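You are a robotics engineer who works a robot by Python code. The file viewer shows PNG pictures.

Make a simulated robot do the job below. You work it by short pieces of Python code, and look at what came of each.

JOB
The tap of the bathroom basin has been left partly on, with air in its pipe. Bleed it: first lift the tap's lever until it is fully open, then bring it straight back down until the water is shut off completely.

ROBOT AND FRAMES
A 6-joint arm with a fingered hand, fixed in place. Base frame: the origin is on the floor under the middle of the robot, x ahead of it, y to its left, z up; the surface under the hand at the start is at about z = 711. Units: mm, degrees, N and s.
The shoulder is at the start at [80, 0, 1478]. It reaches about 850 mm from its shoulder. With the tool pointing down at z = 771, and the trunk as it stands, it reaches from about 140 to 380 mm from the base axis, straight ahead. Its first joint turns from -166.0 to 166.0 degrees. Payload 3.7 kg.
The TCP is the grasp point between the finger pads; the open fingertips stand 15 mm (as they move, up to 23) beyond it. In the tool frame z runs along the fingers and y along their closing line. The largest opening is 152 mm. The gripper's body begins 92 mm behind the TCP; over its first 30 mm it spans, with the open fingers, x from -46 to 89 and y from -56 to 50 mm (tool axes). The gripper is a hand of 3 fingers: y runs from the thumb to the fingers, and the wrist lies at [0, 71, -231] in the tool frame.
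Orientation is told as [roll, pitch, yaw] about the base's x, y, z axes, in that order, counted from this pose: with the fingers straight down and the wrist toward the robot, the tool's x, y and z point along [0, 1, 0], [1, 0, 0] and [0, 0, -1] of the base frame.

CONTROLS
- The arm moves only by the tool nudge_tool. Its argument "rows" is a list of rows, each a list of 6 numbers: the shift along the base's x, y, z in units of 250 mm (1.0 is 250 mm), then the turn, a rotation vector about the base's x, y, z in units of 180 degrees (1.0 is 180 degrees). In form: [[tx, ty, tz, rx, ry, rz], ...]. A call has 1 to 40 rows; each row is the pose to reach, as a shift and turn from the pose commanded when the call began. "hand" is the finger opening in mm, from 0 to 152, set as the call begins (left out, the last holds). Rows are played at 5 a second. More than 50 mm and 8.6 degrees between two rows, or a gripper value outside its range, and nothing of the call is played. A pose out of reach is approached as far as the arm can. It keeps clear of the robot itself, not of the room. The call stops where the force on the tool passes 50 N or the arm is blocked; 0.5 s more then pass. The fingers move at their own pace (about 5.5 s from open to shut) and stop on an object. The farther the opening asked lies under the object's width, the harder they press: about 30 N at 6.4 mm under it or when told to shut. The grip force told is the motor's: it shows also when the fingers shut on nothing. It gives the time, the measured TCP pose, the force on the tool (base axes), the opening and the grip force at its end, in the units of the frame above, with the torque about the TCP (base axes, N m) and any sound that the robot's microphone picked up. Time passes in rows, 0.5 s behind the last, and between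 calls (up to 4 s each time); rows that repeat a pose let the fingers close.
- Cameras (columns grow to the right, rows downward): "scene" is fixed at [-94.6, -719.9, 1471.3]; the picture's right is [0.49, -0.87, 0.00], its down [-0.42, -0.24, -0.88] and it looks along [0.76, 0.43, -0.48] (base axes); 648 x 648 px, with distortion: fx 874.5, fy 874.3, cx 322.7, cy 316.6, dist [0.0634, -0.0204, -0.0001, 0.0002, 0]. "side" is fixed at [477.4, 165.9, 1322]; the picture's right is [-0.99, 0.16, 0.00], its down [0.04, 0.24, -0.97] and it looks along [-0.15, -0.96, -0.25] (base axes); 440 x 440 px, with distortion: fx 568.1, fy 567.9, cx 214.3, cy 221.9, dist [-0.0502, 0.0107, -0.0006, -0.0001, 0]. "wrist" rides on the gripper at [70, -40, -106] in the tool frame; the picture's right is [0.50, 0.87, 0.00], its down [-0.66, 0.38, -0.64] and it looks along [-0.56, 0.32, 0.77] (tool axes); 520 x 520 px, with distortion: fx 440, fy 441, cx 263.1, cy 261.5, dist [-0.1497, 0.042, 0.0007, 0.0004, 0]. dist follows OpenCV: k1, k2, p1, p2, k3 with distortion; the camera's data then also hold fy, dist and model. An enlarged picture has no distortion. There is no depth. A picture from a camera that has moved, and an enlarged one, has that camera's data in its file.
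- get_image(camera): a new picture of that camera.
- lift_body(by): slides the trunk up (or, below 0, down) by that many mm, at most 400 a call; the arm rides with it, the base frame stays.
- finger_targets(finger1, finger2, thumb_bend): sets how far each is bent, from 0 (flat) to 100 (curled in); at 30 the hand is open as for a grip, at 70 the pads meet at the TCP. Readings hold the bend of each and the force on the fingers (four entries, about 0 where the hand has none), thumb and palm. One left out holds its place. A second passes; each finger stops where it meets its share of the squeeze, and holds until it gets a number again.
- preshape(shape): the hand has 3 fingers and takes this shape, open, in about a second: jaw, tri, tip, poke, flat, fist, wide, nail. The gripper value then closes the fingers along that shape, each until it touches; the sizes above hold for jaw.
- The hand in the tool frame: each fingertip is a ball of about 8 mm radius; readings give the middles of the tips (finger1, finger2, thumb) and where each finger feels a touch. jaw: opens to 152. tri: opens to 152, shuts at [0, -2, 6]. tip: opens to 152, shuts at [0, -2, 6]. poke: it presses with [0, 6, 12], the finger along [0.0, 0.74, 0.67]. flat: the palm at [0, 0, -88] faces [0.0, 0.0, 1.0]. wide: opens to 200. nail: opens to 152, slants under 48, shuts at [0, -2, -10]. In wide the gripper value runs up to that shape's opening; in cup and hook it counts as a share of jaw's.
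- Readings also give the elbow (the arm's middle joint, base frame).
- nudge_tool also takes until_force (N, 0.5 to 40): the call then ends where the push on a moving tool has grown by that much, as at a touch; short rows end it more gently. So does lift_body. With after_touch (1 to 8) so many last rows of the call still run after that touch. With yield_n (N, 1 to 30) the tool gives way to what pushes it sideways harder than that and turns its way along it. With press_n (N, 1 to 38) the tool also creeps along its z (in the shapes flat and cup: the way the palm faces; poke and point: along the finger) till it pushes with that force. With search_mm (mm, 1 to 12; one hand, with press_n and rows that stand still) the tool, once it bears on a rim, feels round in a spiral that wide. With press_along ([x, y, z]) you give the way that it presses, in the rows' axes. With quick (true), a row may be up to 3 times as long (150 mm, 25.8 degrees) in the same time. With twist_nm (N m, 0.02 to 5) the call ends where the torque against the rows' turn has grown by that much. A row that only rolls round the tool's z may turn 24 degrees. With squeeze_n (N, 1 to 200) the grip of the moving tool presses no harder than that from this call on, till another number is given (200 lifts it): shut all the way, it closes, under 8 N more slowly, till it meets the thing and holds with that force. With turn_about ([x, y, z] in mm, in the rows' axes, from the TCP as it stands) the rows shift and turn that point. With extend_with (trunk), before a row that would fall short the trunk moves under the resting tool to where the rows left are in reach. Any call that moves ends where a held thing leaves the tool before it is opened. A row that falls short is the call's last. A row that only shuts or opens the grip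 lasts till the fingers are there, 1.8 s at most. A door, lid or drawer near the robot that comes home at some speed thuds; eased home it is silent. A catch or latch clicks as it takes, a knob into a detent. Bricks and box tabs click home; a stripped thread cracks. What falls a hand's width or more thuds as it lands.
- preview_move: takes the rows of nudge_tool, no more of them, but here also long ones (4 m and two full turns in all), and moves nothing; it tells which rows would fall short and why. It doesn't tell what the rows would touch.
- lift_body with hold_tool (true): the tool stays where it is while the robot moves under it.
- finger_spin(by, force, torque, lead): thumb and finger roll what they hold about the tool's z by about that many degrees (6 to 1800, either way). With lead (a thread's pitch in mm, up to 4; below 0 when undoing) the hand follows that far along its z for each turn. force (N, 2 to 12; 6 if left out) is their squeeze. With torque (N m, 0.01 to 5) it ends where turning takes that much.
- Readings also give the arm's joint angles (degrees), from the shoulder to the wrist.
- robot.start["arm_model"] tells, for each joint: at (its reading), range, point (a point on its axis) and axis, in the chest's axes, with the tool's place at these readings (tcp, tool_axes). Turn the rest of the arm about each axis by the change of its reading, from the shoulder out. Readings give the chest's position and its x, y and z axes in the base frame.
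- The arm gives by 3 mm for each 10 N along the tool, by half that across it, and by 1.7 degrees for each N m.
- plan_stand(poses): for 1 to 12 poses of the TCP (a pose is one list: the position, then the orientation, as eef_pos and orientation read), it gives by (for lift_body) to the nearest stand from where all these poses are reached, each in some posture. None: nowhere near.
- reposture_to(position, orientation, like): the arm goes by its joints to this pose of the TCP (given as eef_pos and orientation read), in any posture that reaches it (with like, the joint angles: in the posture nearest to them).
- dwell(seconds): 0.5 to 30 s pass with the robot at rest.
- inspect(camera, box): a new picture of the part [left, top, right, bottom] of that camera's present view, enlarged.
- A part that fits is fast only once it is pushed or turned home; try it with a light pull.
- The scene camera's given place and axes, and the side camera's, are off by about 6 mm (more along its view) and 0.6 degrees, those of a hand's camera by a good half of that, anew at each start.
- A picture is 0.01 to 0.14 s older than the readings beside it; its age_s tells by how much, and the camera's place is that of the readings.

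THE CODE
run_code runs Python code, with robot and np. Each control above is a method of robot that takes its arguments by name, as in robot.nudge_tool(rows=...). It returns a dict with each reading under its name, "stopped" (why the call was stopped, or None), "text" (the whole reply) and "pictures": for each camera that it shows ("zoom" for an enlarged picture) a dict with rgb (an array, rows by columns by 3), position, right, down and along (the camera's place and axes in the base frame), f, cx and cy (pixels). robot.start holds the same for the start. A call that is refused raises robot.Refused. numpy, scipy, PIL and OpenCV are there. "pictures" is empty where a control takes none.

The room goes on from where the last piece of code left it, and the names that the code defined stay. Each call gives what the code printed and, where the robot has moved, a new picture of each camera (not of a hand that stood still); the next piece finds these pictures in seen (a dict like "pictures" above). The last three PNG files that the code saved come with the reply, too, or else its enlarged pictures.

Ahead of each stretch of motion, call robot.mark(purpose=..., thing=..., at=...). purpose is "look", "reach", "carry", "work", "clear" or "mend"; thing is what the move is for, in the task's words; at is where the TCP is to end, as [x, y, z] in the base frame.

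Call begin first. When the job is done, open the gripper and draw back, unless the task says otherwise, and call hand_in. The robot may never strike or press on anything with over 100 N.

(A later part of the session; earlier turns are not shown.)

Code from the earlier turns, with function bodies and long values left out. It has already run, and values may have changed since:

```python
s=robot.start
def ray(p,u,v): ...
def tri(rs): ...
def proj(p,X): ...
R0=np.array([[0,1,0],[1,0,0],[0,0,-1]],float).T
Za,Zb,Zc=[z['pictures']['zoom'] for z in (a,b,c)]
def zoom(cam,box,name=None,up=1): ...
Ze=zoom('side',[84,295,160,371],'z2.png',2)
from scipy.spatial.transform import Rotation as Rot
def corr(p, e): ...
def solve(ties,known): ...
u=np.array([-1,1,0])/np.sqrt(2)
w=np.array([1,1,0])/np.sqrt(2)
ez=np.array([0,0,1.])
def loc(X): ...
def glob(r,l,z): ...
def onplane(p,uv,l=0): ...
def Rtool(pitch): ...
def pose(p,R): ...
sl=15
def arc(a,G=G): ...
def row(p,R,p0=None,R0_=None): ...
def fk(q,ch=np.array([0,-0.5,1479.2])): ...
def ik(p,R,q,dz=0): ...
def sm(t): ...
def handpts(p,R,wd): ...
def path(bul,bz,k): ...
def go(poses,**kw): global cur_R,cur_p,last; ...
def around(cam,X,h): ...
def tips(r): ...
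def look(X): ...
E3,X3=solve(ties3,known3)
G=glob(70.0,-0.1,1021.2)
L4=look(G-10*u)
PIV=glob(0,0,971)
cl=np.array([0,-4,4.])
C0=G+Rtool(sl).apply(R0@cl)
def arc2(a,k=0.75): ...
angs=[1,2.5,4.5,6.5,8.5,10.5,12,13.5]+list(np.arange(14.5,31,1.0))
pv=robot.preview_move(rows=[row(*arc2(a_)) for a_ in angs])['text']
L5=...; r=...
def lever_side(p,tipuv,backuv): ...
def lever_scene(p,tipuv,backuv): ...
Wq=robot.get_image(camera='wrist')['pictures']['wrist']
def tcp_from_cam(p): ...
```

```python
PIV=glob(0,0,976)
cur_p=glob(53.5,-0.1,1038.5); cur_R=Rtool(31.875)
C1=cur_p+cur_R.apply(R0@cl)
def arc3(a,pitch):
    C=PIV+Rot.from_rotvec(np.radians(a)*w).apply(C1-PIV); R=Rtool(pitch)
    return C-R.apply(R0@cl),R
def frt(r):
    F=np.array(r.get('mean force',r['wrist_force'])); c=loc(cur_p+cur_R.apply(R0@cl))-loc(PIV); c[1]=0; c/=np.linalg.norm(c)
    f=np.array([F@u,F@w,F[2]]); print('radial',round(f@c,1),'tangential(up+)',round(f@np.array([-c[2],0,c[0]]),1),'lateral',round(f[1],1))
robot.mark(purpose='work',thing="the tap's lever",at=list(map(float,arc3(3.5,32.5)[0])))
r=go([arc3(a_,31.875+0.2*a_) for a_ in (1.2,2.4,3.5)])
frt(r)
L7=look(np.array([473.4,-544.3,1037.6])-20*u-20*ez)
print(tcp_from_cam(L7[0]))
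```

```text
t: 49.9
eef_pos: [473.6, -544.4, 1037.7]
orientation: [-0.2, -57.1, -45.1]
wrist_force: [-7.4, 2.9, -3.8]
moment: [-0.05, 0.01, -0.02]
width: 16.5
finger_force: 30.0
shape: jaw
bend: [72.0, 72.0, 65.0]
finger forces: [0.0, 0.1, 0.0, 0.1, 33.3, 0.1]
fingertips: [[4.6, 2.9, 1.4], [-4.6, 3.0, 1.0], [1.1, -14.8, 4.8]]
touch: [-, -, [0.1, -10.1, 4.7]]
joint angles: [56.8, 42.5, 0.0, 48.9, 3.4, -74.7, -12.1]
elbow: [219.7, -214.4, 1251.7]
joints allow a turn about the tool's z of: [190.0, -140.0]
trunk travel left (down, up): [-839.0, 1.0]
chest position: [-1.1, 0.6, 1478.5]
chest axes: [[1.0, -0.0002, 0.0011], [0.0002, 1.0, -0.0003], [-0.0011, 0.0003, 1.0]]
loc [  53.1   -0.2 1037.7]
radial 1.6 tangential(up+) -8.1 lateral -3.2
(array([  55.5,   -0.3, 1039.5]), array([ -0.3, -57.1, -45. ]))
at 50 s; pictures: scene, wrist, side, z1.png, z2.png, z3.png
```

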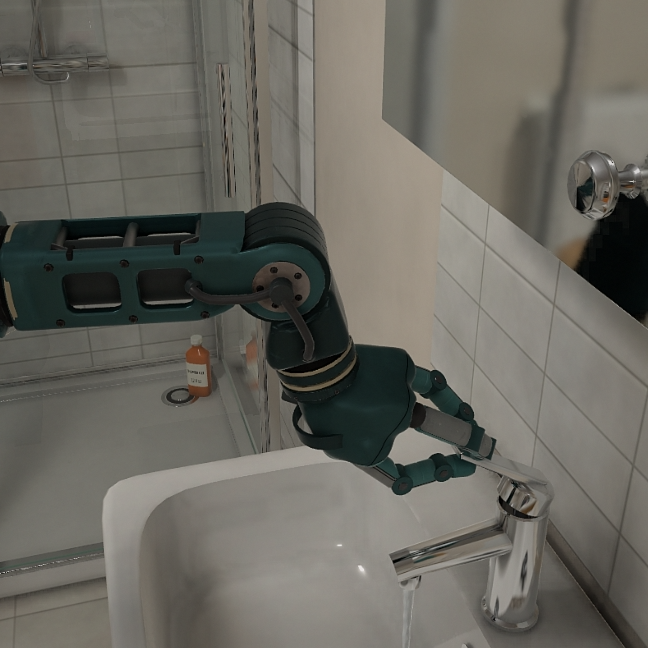

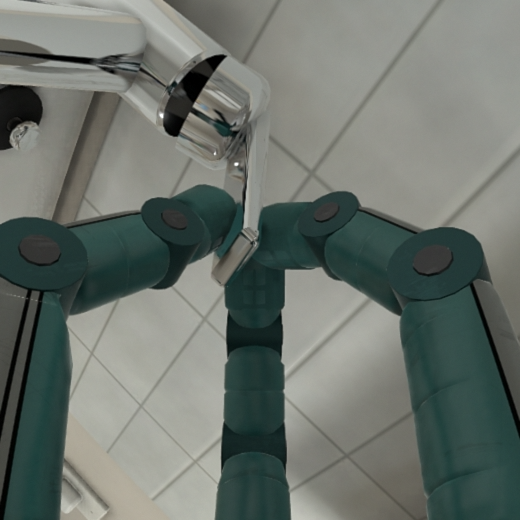

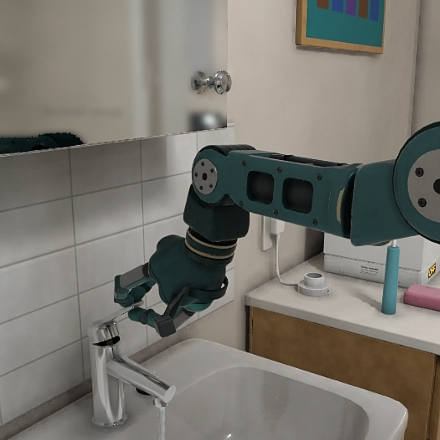

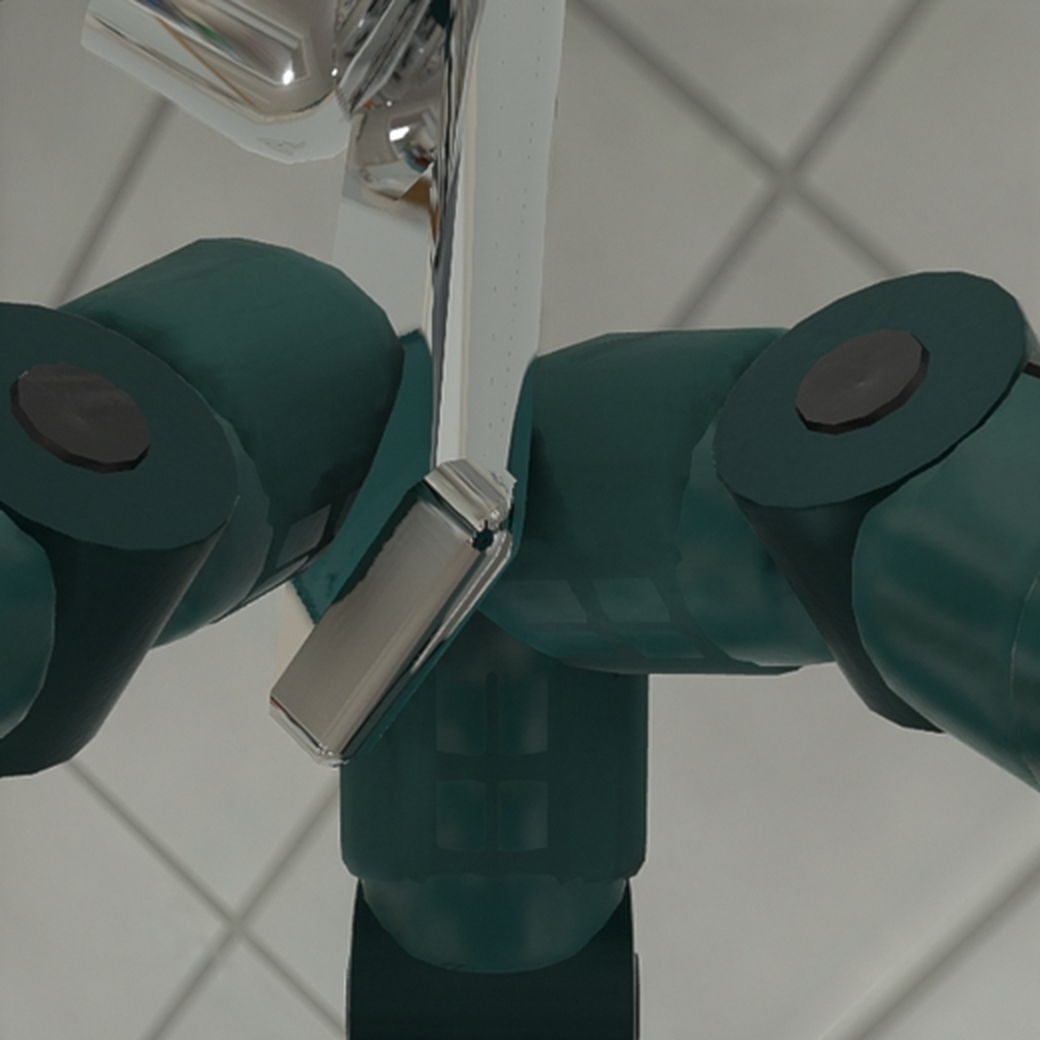

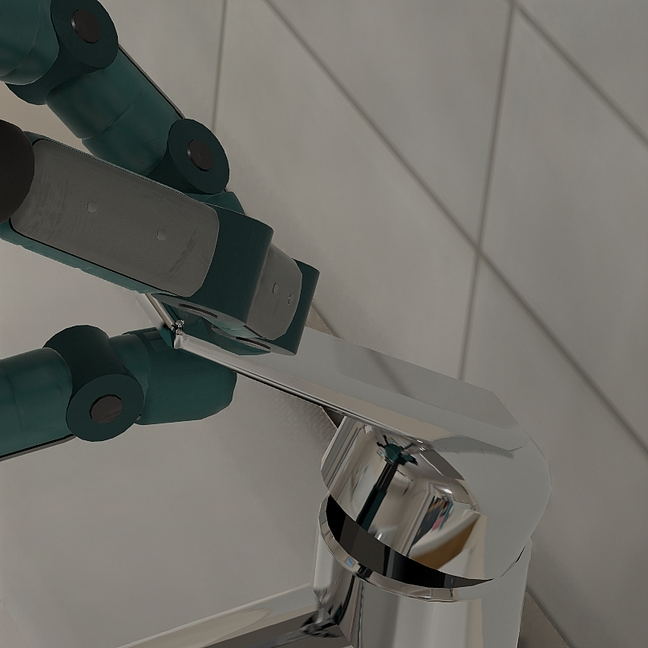

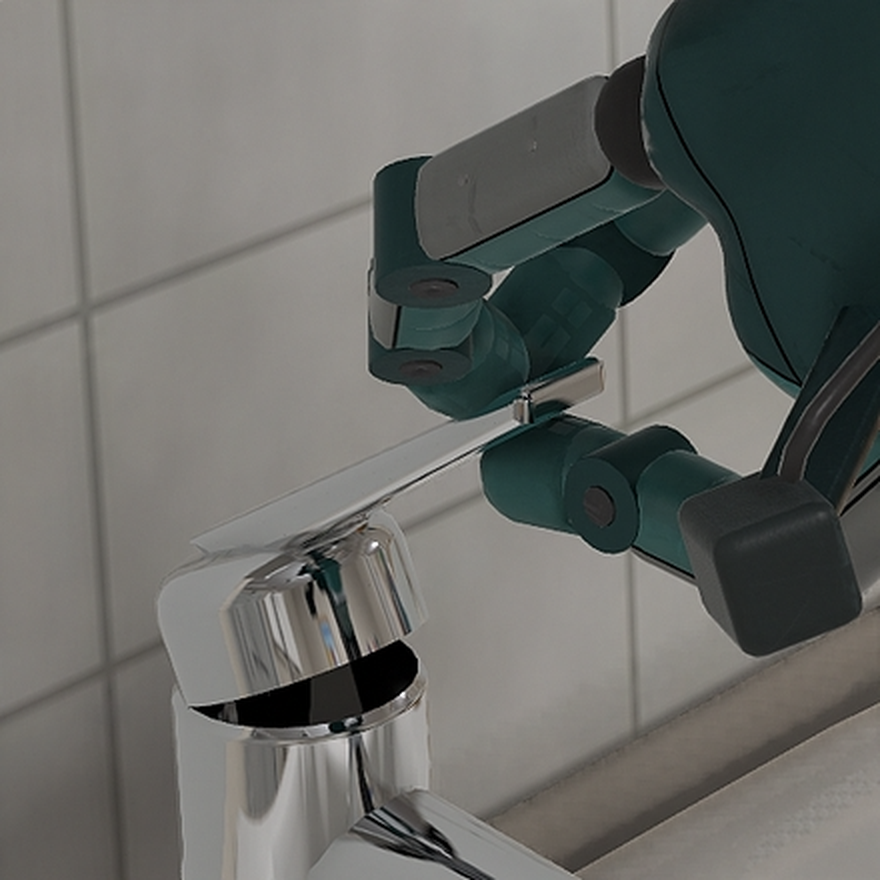

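```python
ps=[arc3(a_,32.575) for a_ in np.arange(5,24,1.5)]
pv=robot.preview_move(rows=[row(*x) for x in ps])['text']; print(pv)
if pv.startswith('every'):
    robot.mark(purpose='work',thing="the tap's lever",at=list(map(float,arc3(5,32.5)[0])))
    r=go(ps,until_force=14)
    frt(r)
    L8=look(np.array([473.4,-544.3,1037.6])-20*u-20*ez)
    print(tcp_from_cam(L8[0]))
```

```text
every row is in reach
fingertips at the last pose, as now bent (base frame): [[497.0, -561.0, 1056.0], [490.0, -568.0, 1056.0], [489.0, -560.0, 1039.0]]
t: 56.5
eef_pos: [473.8, -544.8, 1037.6]
orientation: [0.0, -56.1, -45.2]
wrist_force: [-6.0, 3.9, 2.3]
moment: [-0.03, -0.02, 0.02]
width: 16.7
finger_force: 30.3
shape: jaw
bend: [72.0, 72.0, 65.0]
finger forces: [0.1, 0.1, 0.0, 0.0, 33.2, 0.0]
fingertips: [[4.6, 2.9, 1.4], [-4.6, 3.0, 1.0], [1.1, -14.8, 4.8]]
touch: [-, -, [-0.2, -9.3, 6.0]]
joint angles: [56.9, 43.8, 0.0, 46.8, 3.3, -75.0, -12.2]
elbow: [222.9, -218.0, 1257.9]
joints allow a turn about the tool's z of: [190.0, -140.0]
trunk travel left (down, up): [-839.0, 1.0]
chest position: [-2.2, 1.2, 1478.4]
chest axes: [[1.0, 0.0001, 0.0014], [-0.0001, 1.0, -0.001], [-0.0014, 0.001, 1.0]]
stopped in row 7: the force on the tool changed by as much as was asked; the commanded pose now lies on the row's line, as far along as the tool got
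loc [  52.7   -0.4 1037.6]
radial 6.4 tangential(up+) -3.6 lateral -1.5
(array([  54.1,   -1.1, 1038.1]), array([ -0. , -56.1, -45. ]))
at 57 s; pictures: scene, wrist, side, z1.png, z2.png, z3.png
```

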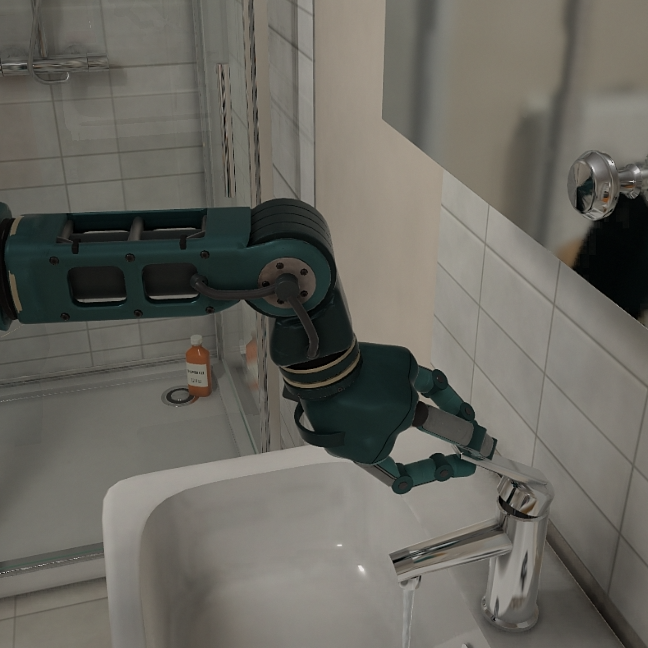

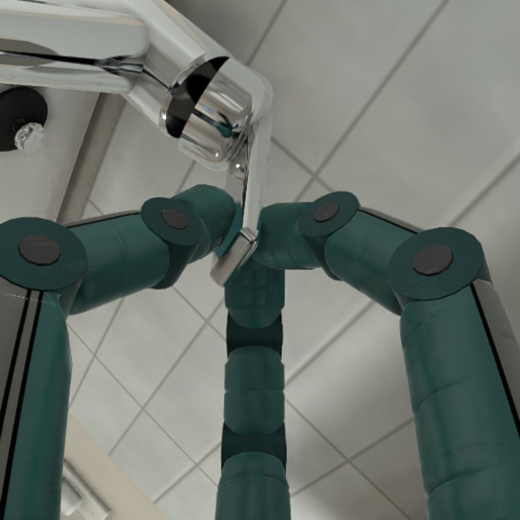

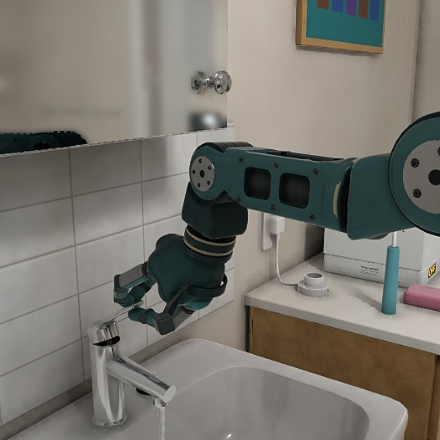

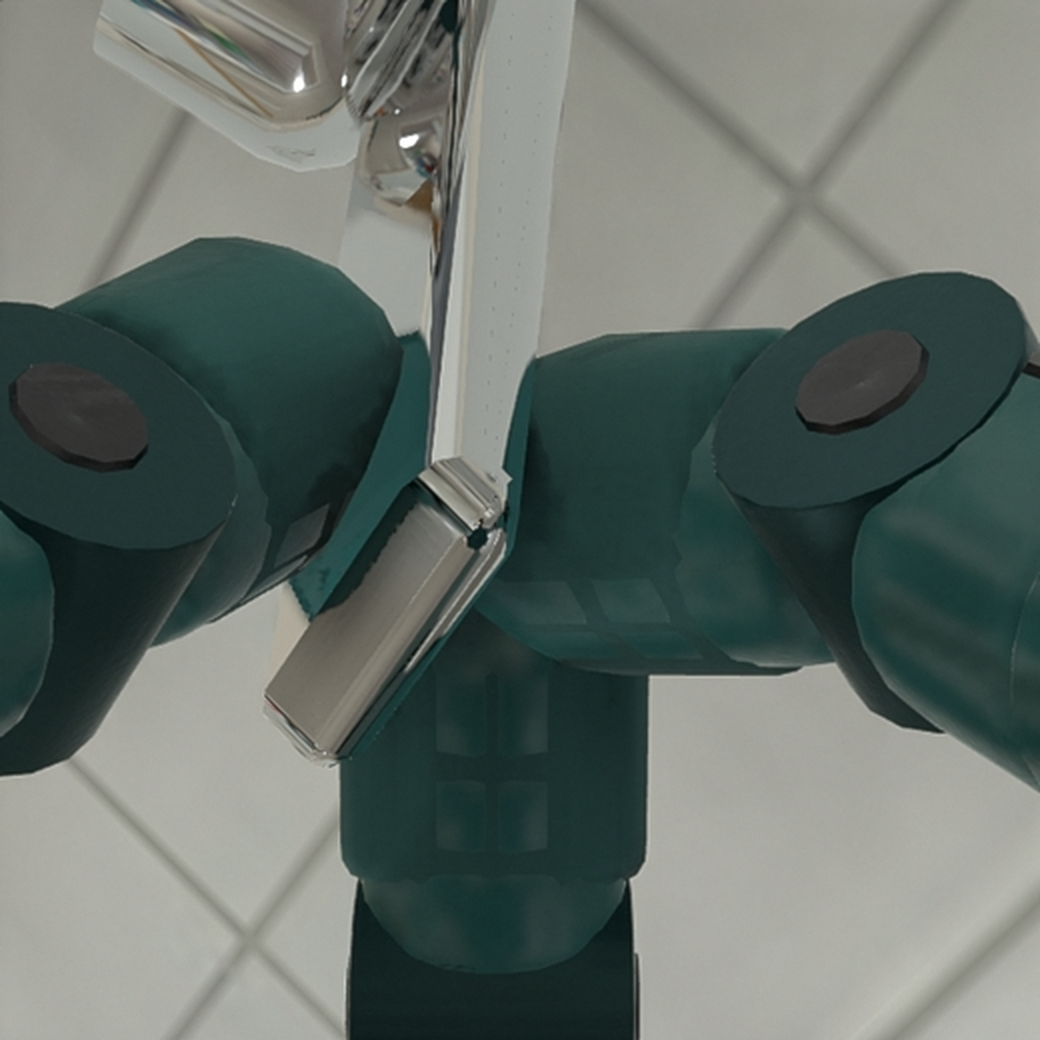

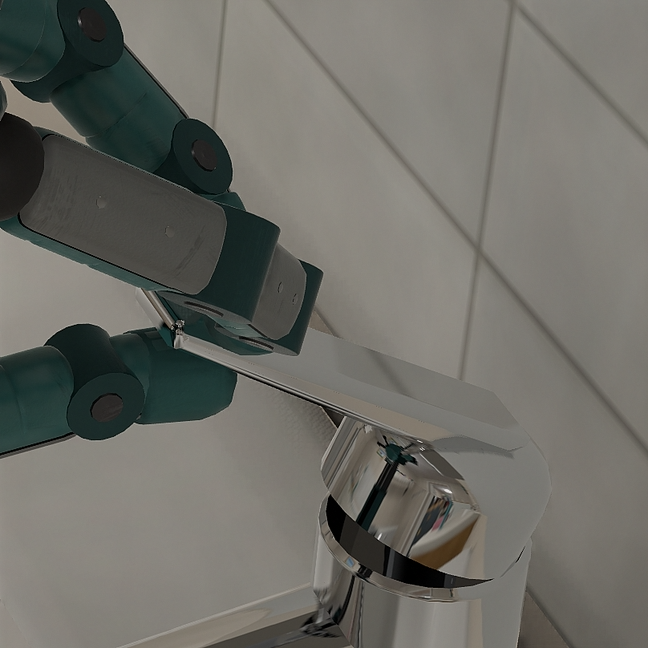

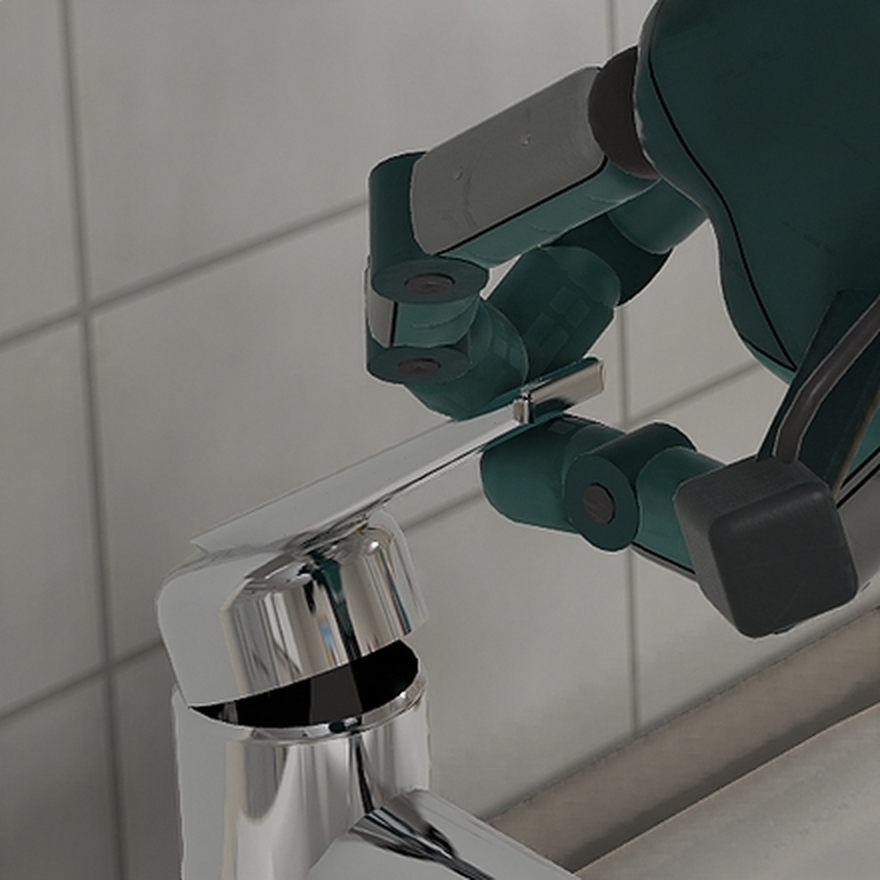

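```python
PIV=glob(0,0,972)
cur_p=glob(51.0,-0.1,1038.0); cur_R=Rtool(32.575)
angs=[-1.5,-4,-7,-10,-13,-16,-18,-20]+list(np.arange(-21.5,-36,-1.5))
ps=[arc3(a_,max(11,32+a_)) for a_ in angs]
pv=robot.preview_move(rows=[row(*x) for x in ps])['text']; print(pv)
if pv.startswith('every'):
    robot.mark(purpose='work',thing="the tap's lever",at=list(map(float,arc3(-22,11)[0])))
    r=go(ps,until_force=20)
    frt(r)
    L9=(zoom('wrist',[130,20,390,280],'z1.png'),zoom('scene',[370,430,590,648],'z2.png'),zoom('side',[70,300,200,430],'z3.png',2))
    print(tcp_from_cam(L9[0]))
```

```text
every row is in reach
fingertips at the last pose, as now bent (base frame): [[458.0, -523.0, 997.0], [451.0, -530.0, 997.0], [454.0, -526.0, 979.0]]
t: 65.0
eef_pos: [457.5, -530.8, 1011.3]
orientation: [-0.9, -79.2, -44.3]
wrist_force: [7.2, -4.8, 15.6]
moment: [-0.18, -0.14, 0.02]
width: 16.4
finger_force: 30.2
shape: jaw
bend: [72.0, 72.0, 65.0]
finger forces: [35.7, 36.9, 0.0, 0.0, 29.4, 0.0]
fingertips: [[4.6, 2.9, 1.4], [-4.6, 3.0, 1.0], [1.1, -14.8, 4.8]]
touch: [[2.6, -0.9, 5.7], [-3.2, -0.7, 5.8], [-0.6, -9.8, 5.7]]
joint angles: [59.0, 27.7, 0.0, 54.5, 12.2, -44.4, -19.6]
elbow: [179.1, -162.7, 1193.2]
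joints allow a turn about the tool's z of: [60.0, -100.0]
trunk travel left (down, up): [-839.0, 1.0]
chest position: [-1.1, 1.9, 1478.5]
chest axes: [[1.0, 0.0001, 0.0008], [-0.0001, 1.0, -0.0011], [-0.0008, 0.0011, 1.0]]
loc [  74.1   -2.  1011.3]
radial -4.3 tangential(up+) 17.2 lateral 1.7
(array([  75.5,   -0.5, 1010.6]), array([ -0.9, -79.3, -44.3]))
at 65 s; pictures: scene, wrist, side, z1.png, z2.png, z3.png
```

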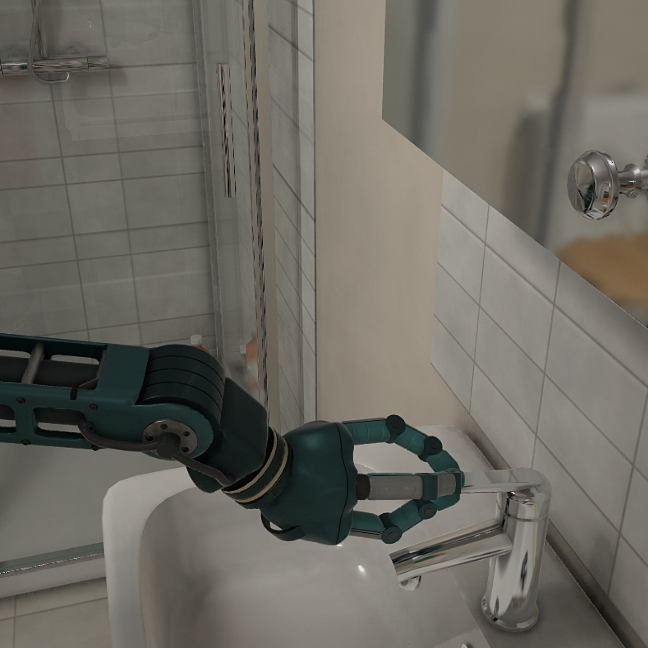

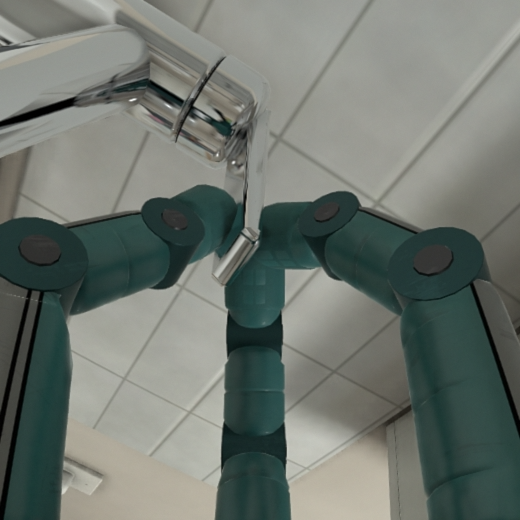

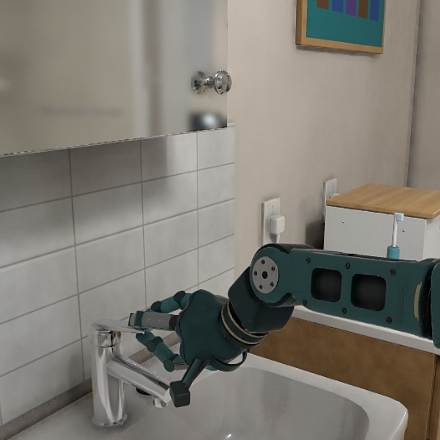

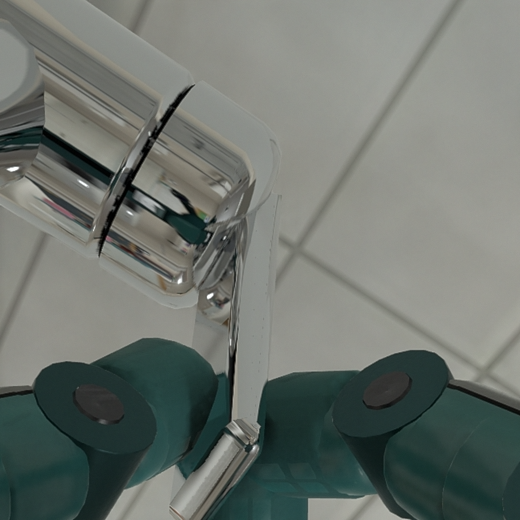

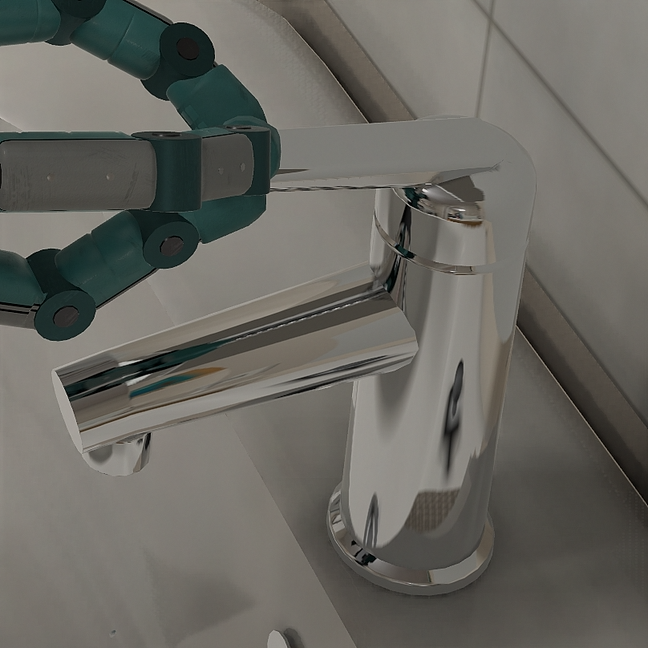

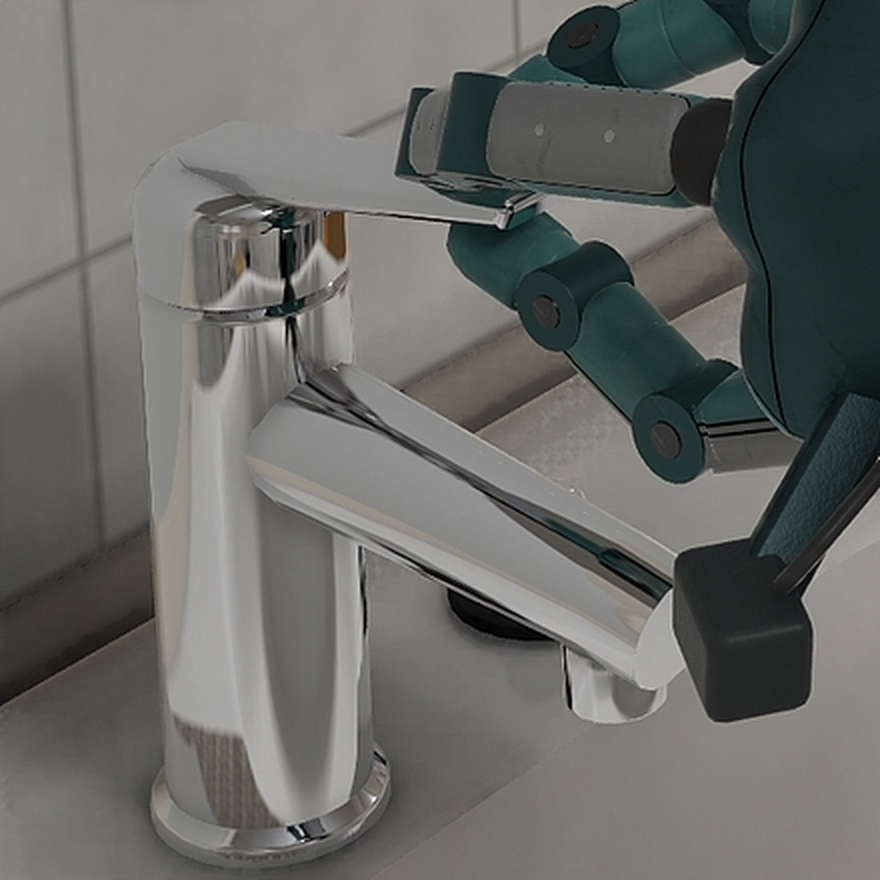

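```python
print(loc(cur_p))
A=cur_p.copy(); B=glob(75,-0.3,1008.5)
ps=[(A+(B-A)*t,Rtool(11)) for t in (0.35,0.7,0.92,1.0)]
for i in range(1,14):
    d=120*sm(i/13)
    ps.append((B+u*d+ez*(d*0.17+25*(max(0,d-35)/85)**2),Rtool(11)))
pv=robot.preview_move(rows=[row(*x) for x in ps])['text']; print(pv)
if pv.startswith('every'):
    robot.mark(purpose='clear',thing="the tap's lever",at=list(map(float,ps[-1][0])))
    r=go(ps,hand=80)
    L10=(zoom('scene',[370,430,590,648],'z2.png'),zoom('side',[70,300,200,430],'z3.png',2))
```

```text
[ 80.9  -0.1 996.7]
every row is in reach
fingertips at the last pose, as now bent (base frame): [[377.0, -442.0, 1055.0], [370.0, -449.0, 1055.0], [373.0, -446.0, 1036.0]]
t: 68.7
eef_pos: [370.9, -445.4, 1052.3]
orientation: [0.3, -77.3, -45.5]
wrist_force: [0.9, -0.1, -0.7]
moment: [0.01, -0.04, -0.02]
width: 79.4
finger_force: 0.0
shape: jaw
bend: [49.0, 49.0, 49.0]
finger forces: [0.0, 0.0, 0.1, 0.0, 0.0, 0.0]
fingertips: [[41.6, 23.9, 6.2], [-41.8, 23.9, 6.0], [0.1, -48.2, 5.8]]
joint angles: [64.0, 5.3, 0.0, 98.8, 12.2, -68.8, -19.6]
elbow: [108.3, -60.0, 1142.1]
joints allow a turn about the tool's z of: [190.0, -140.0]
trunk travel left (down, up): [-839.0, 1.0]
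chest position: [-0.4, -0.5, 1478.8]
chest axes: [[1.0, 0.0, 0.0], [0.0, 1.0, 0.0001], [0.0, -0.0001, 1.0]]
loc [ 195.7   -2.8 1052.3]
at 69 s; pictures: scene, wrist, side, z2.png, z3.png
```

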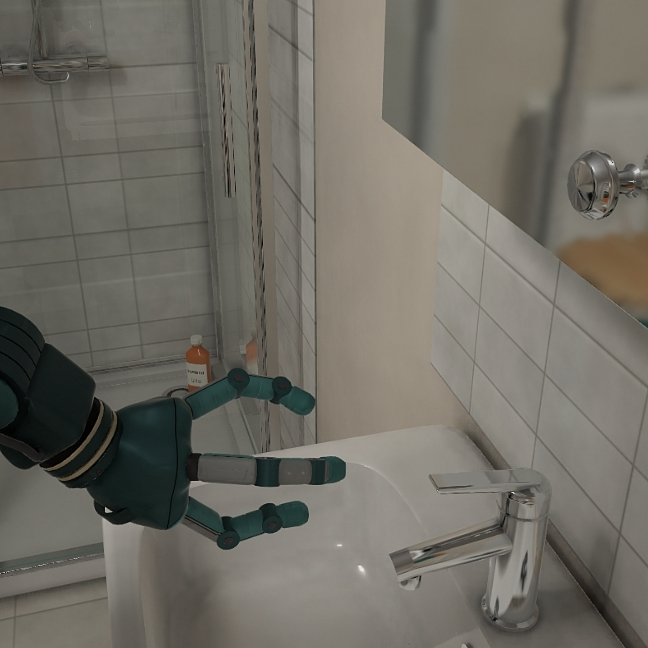

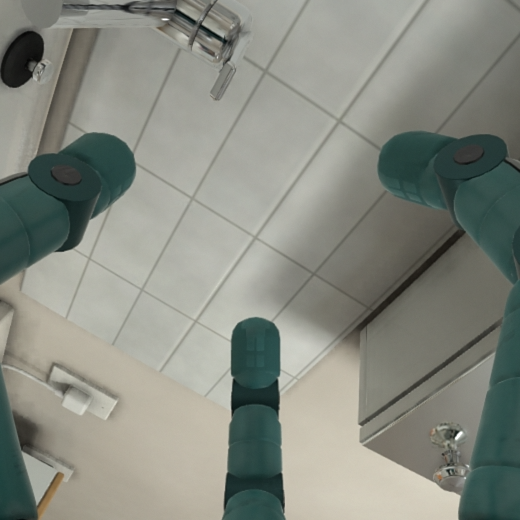

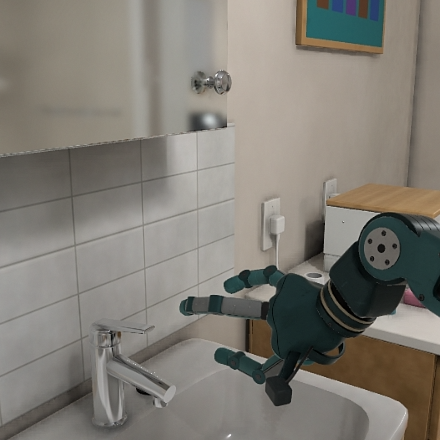

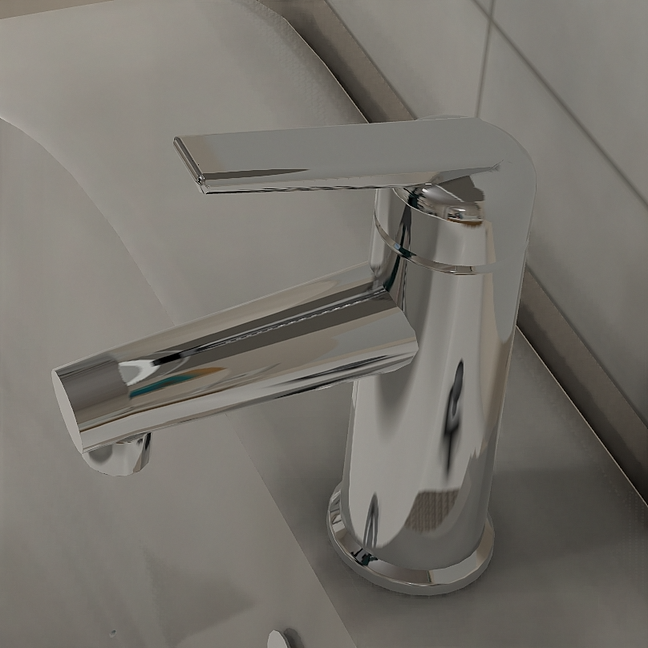

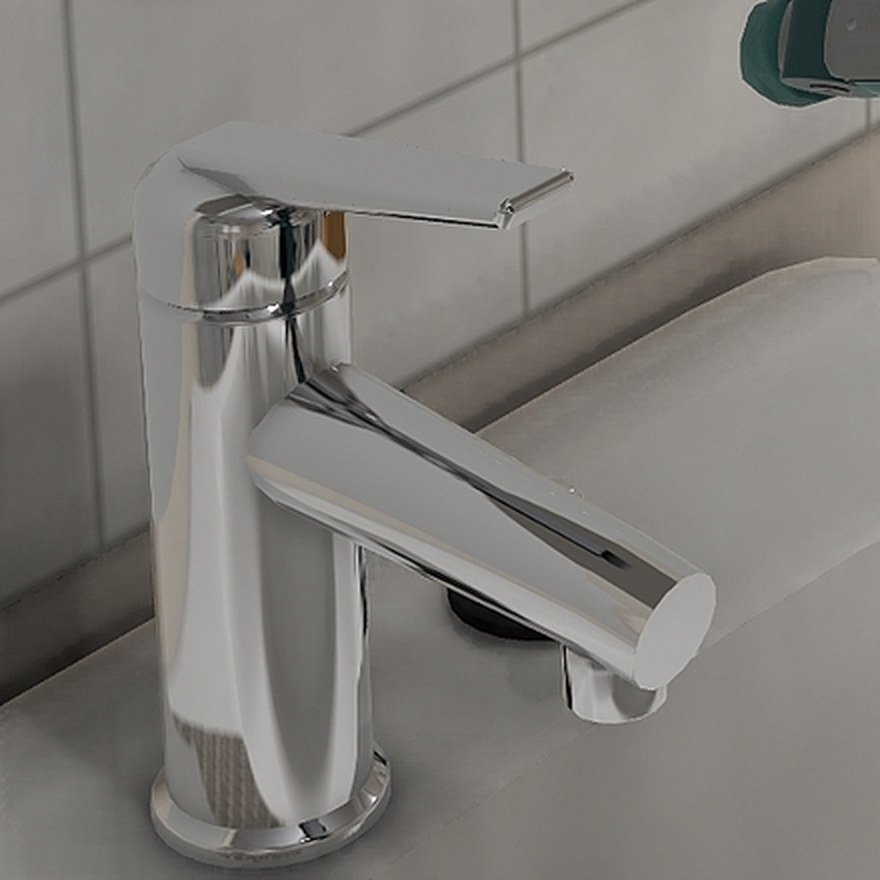

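Request:
hand_in()

```text
Handed in.
```

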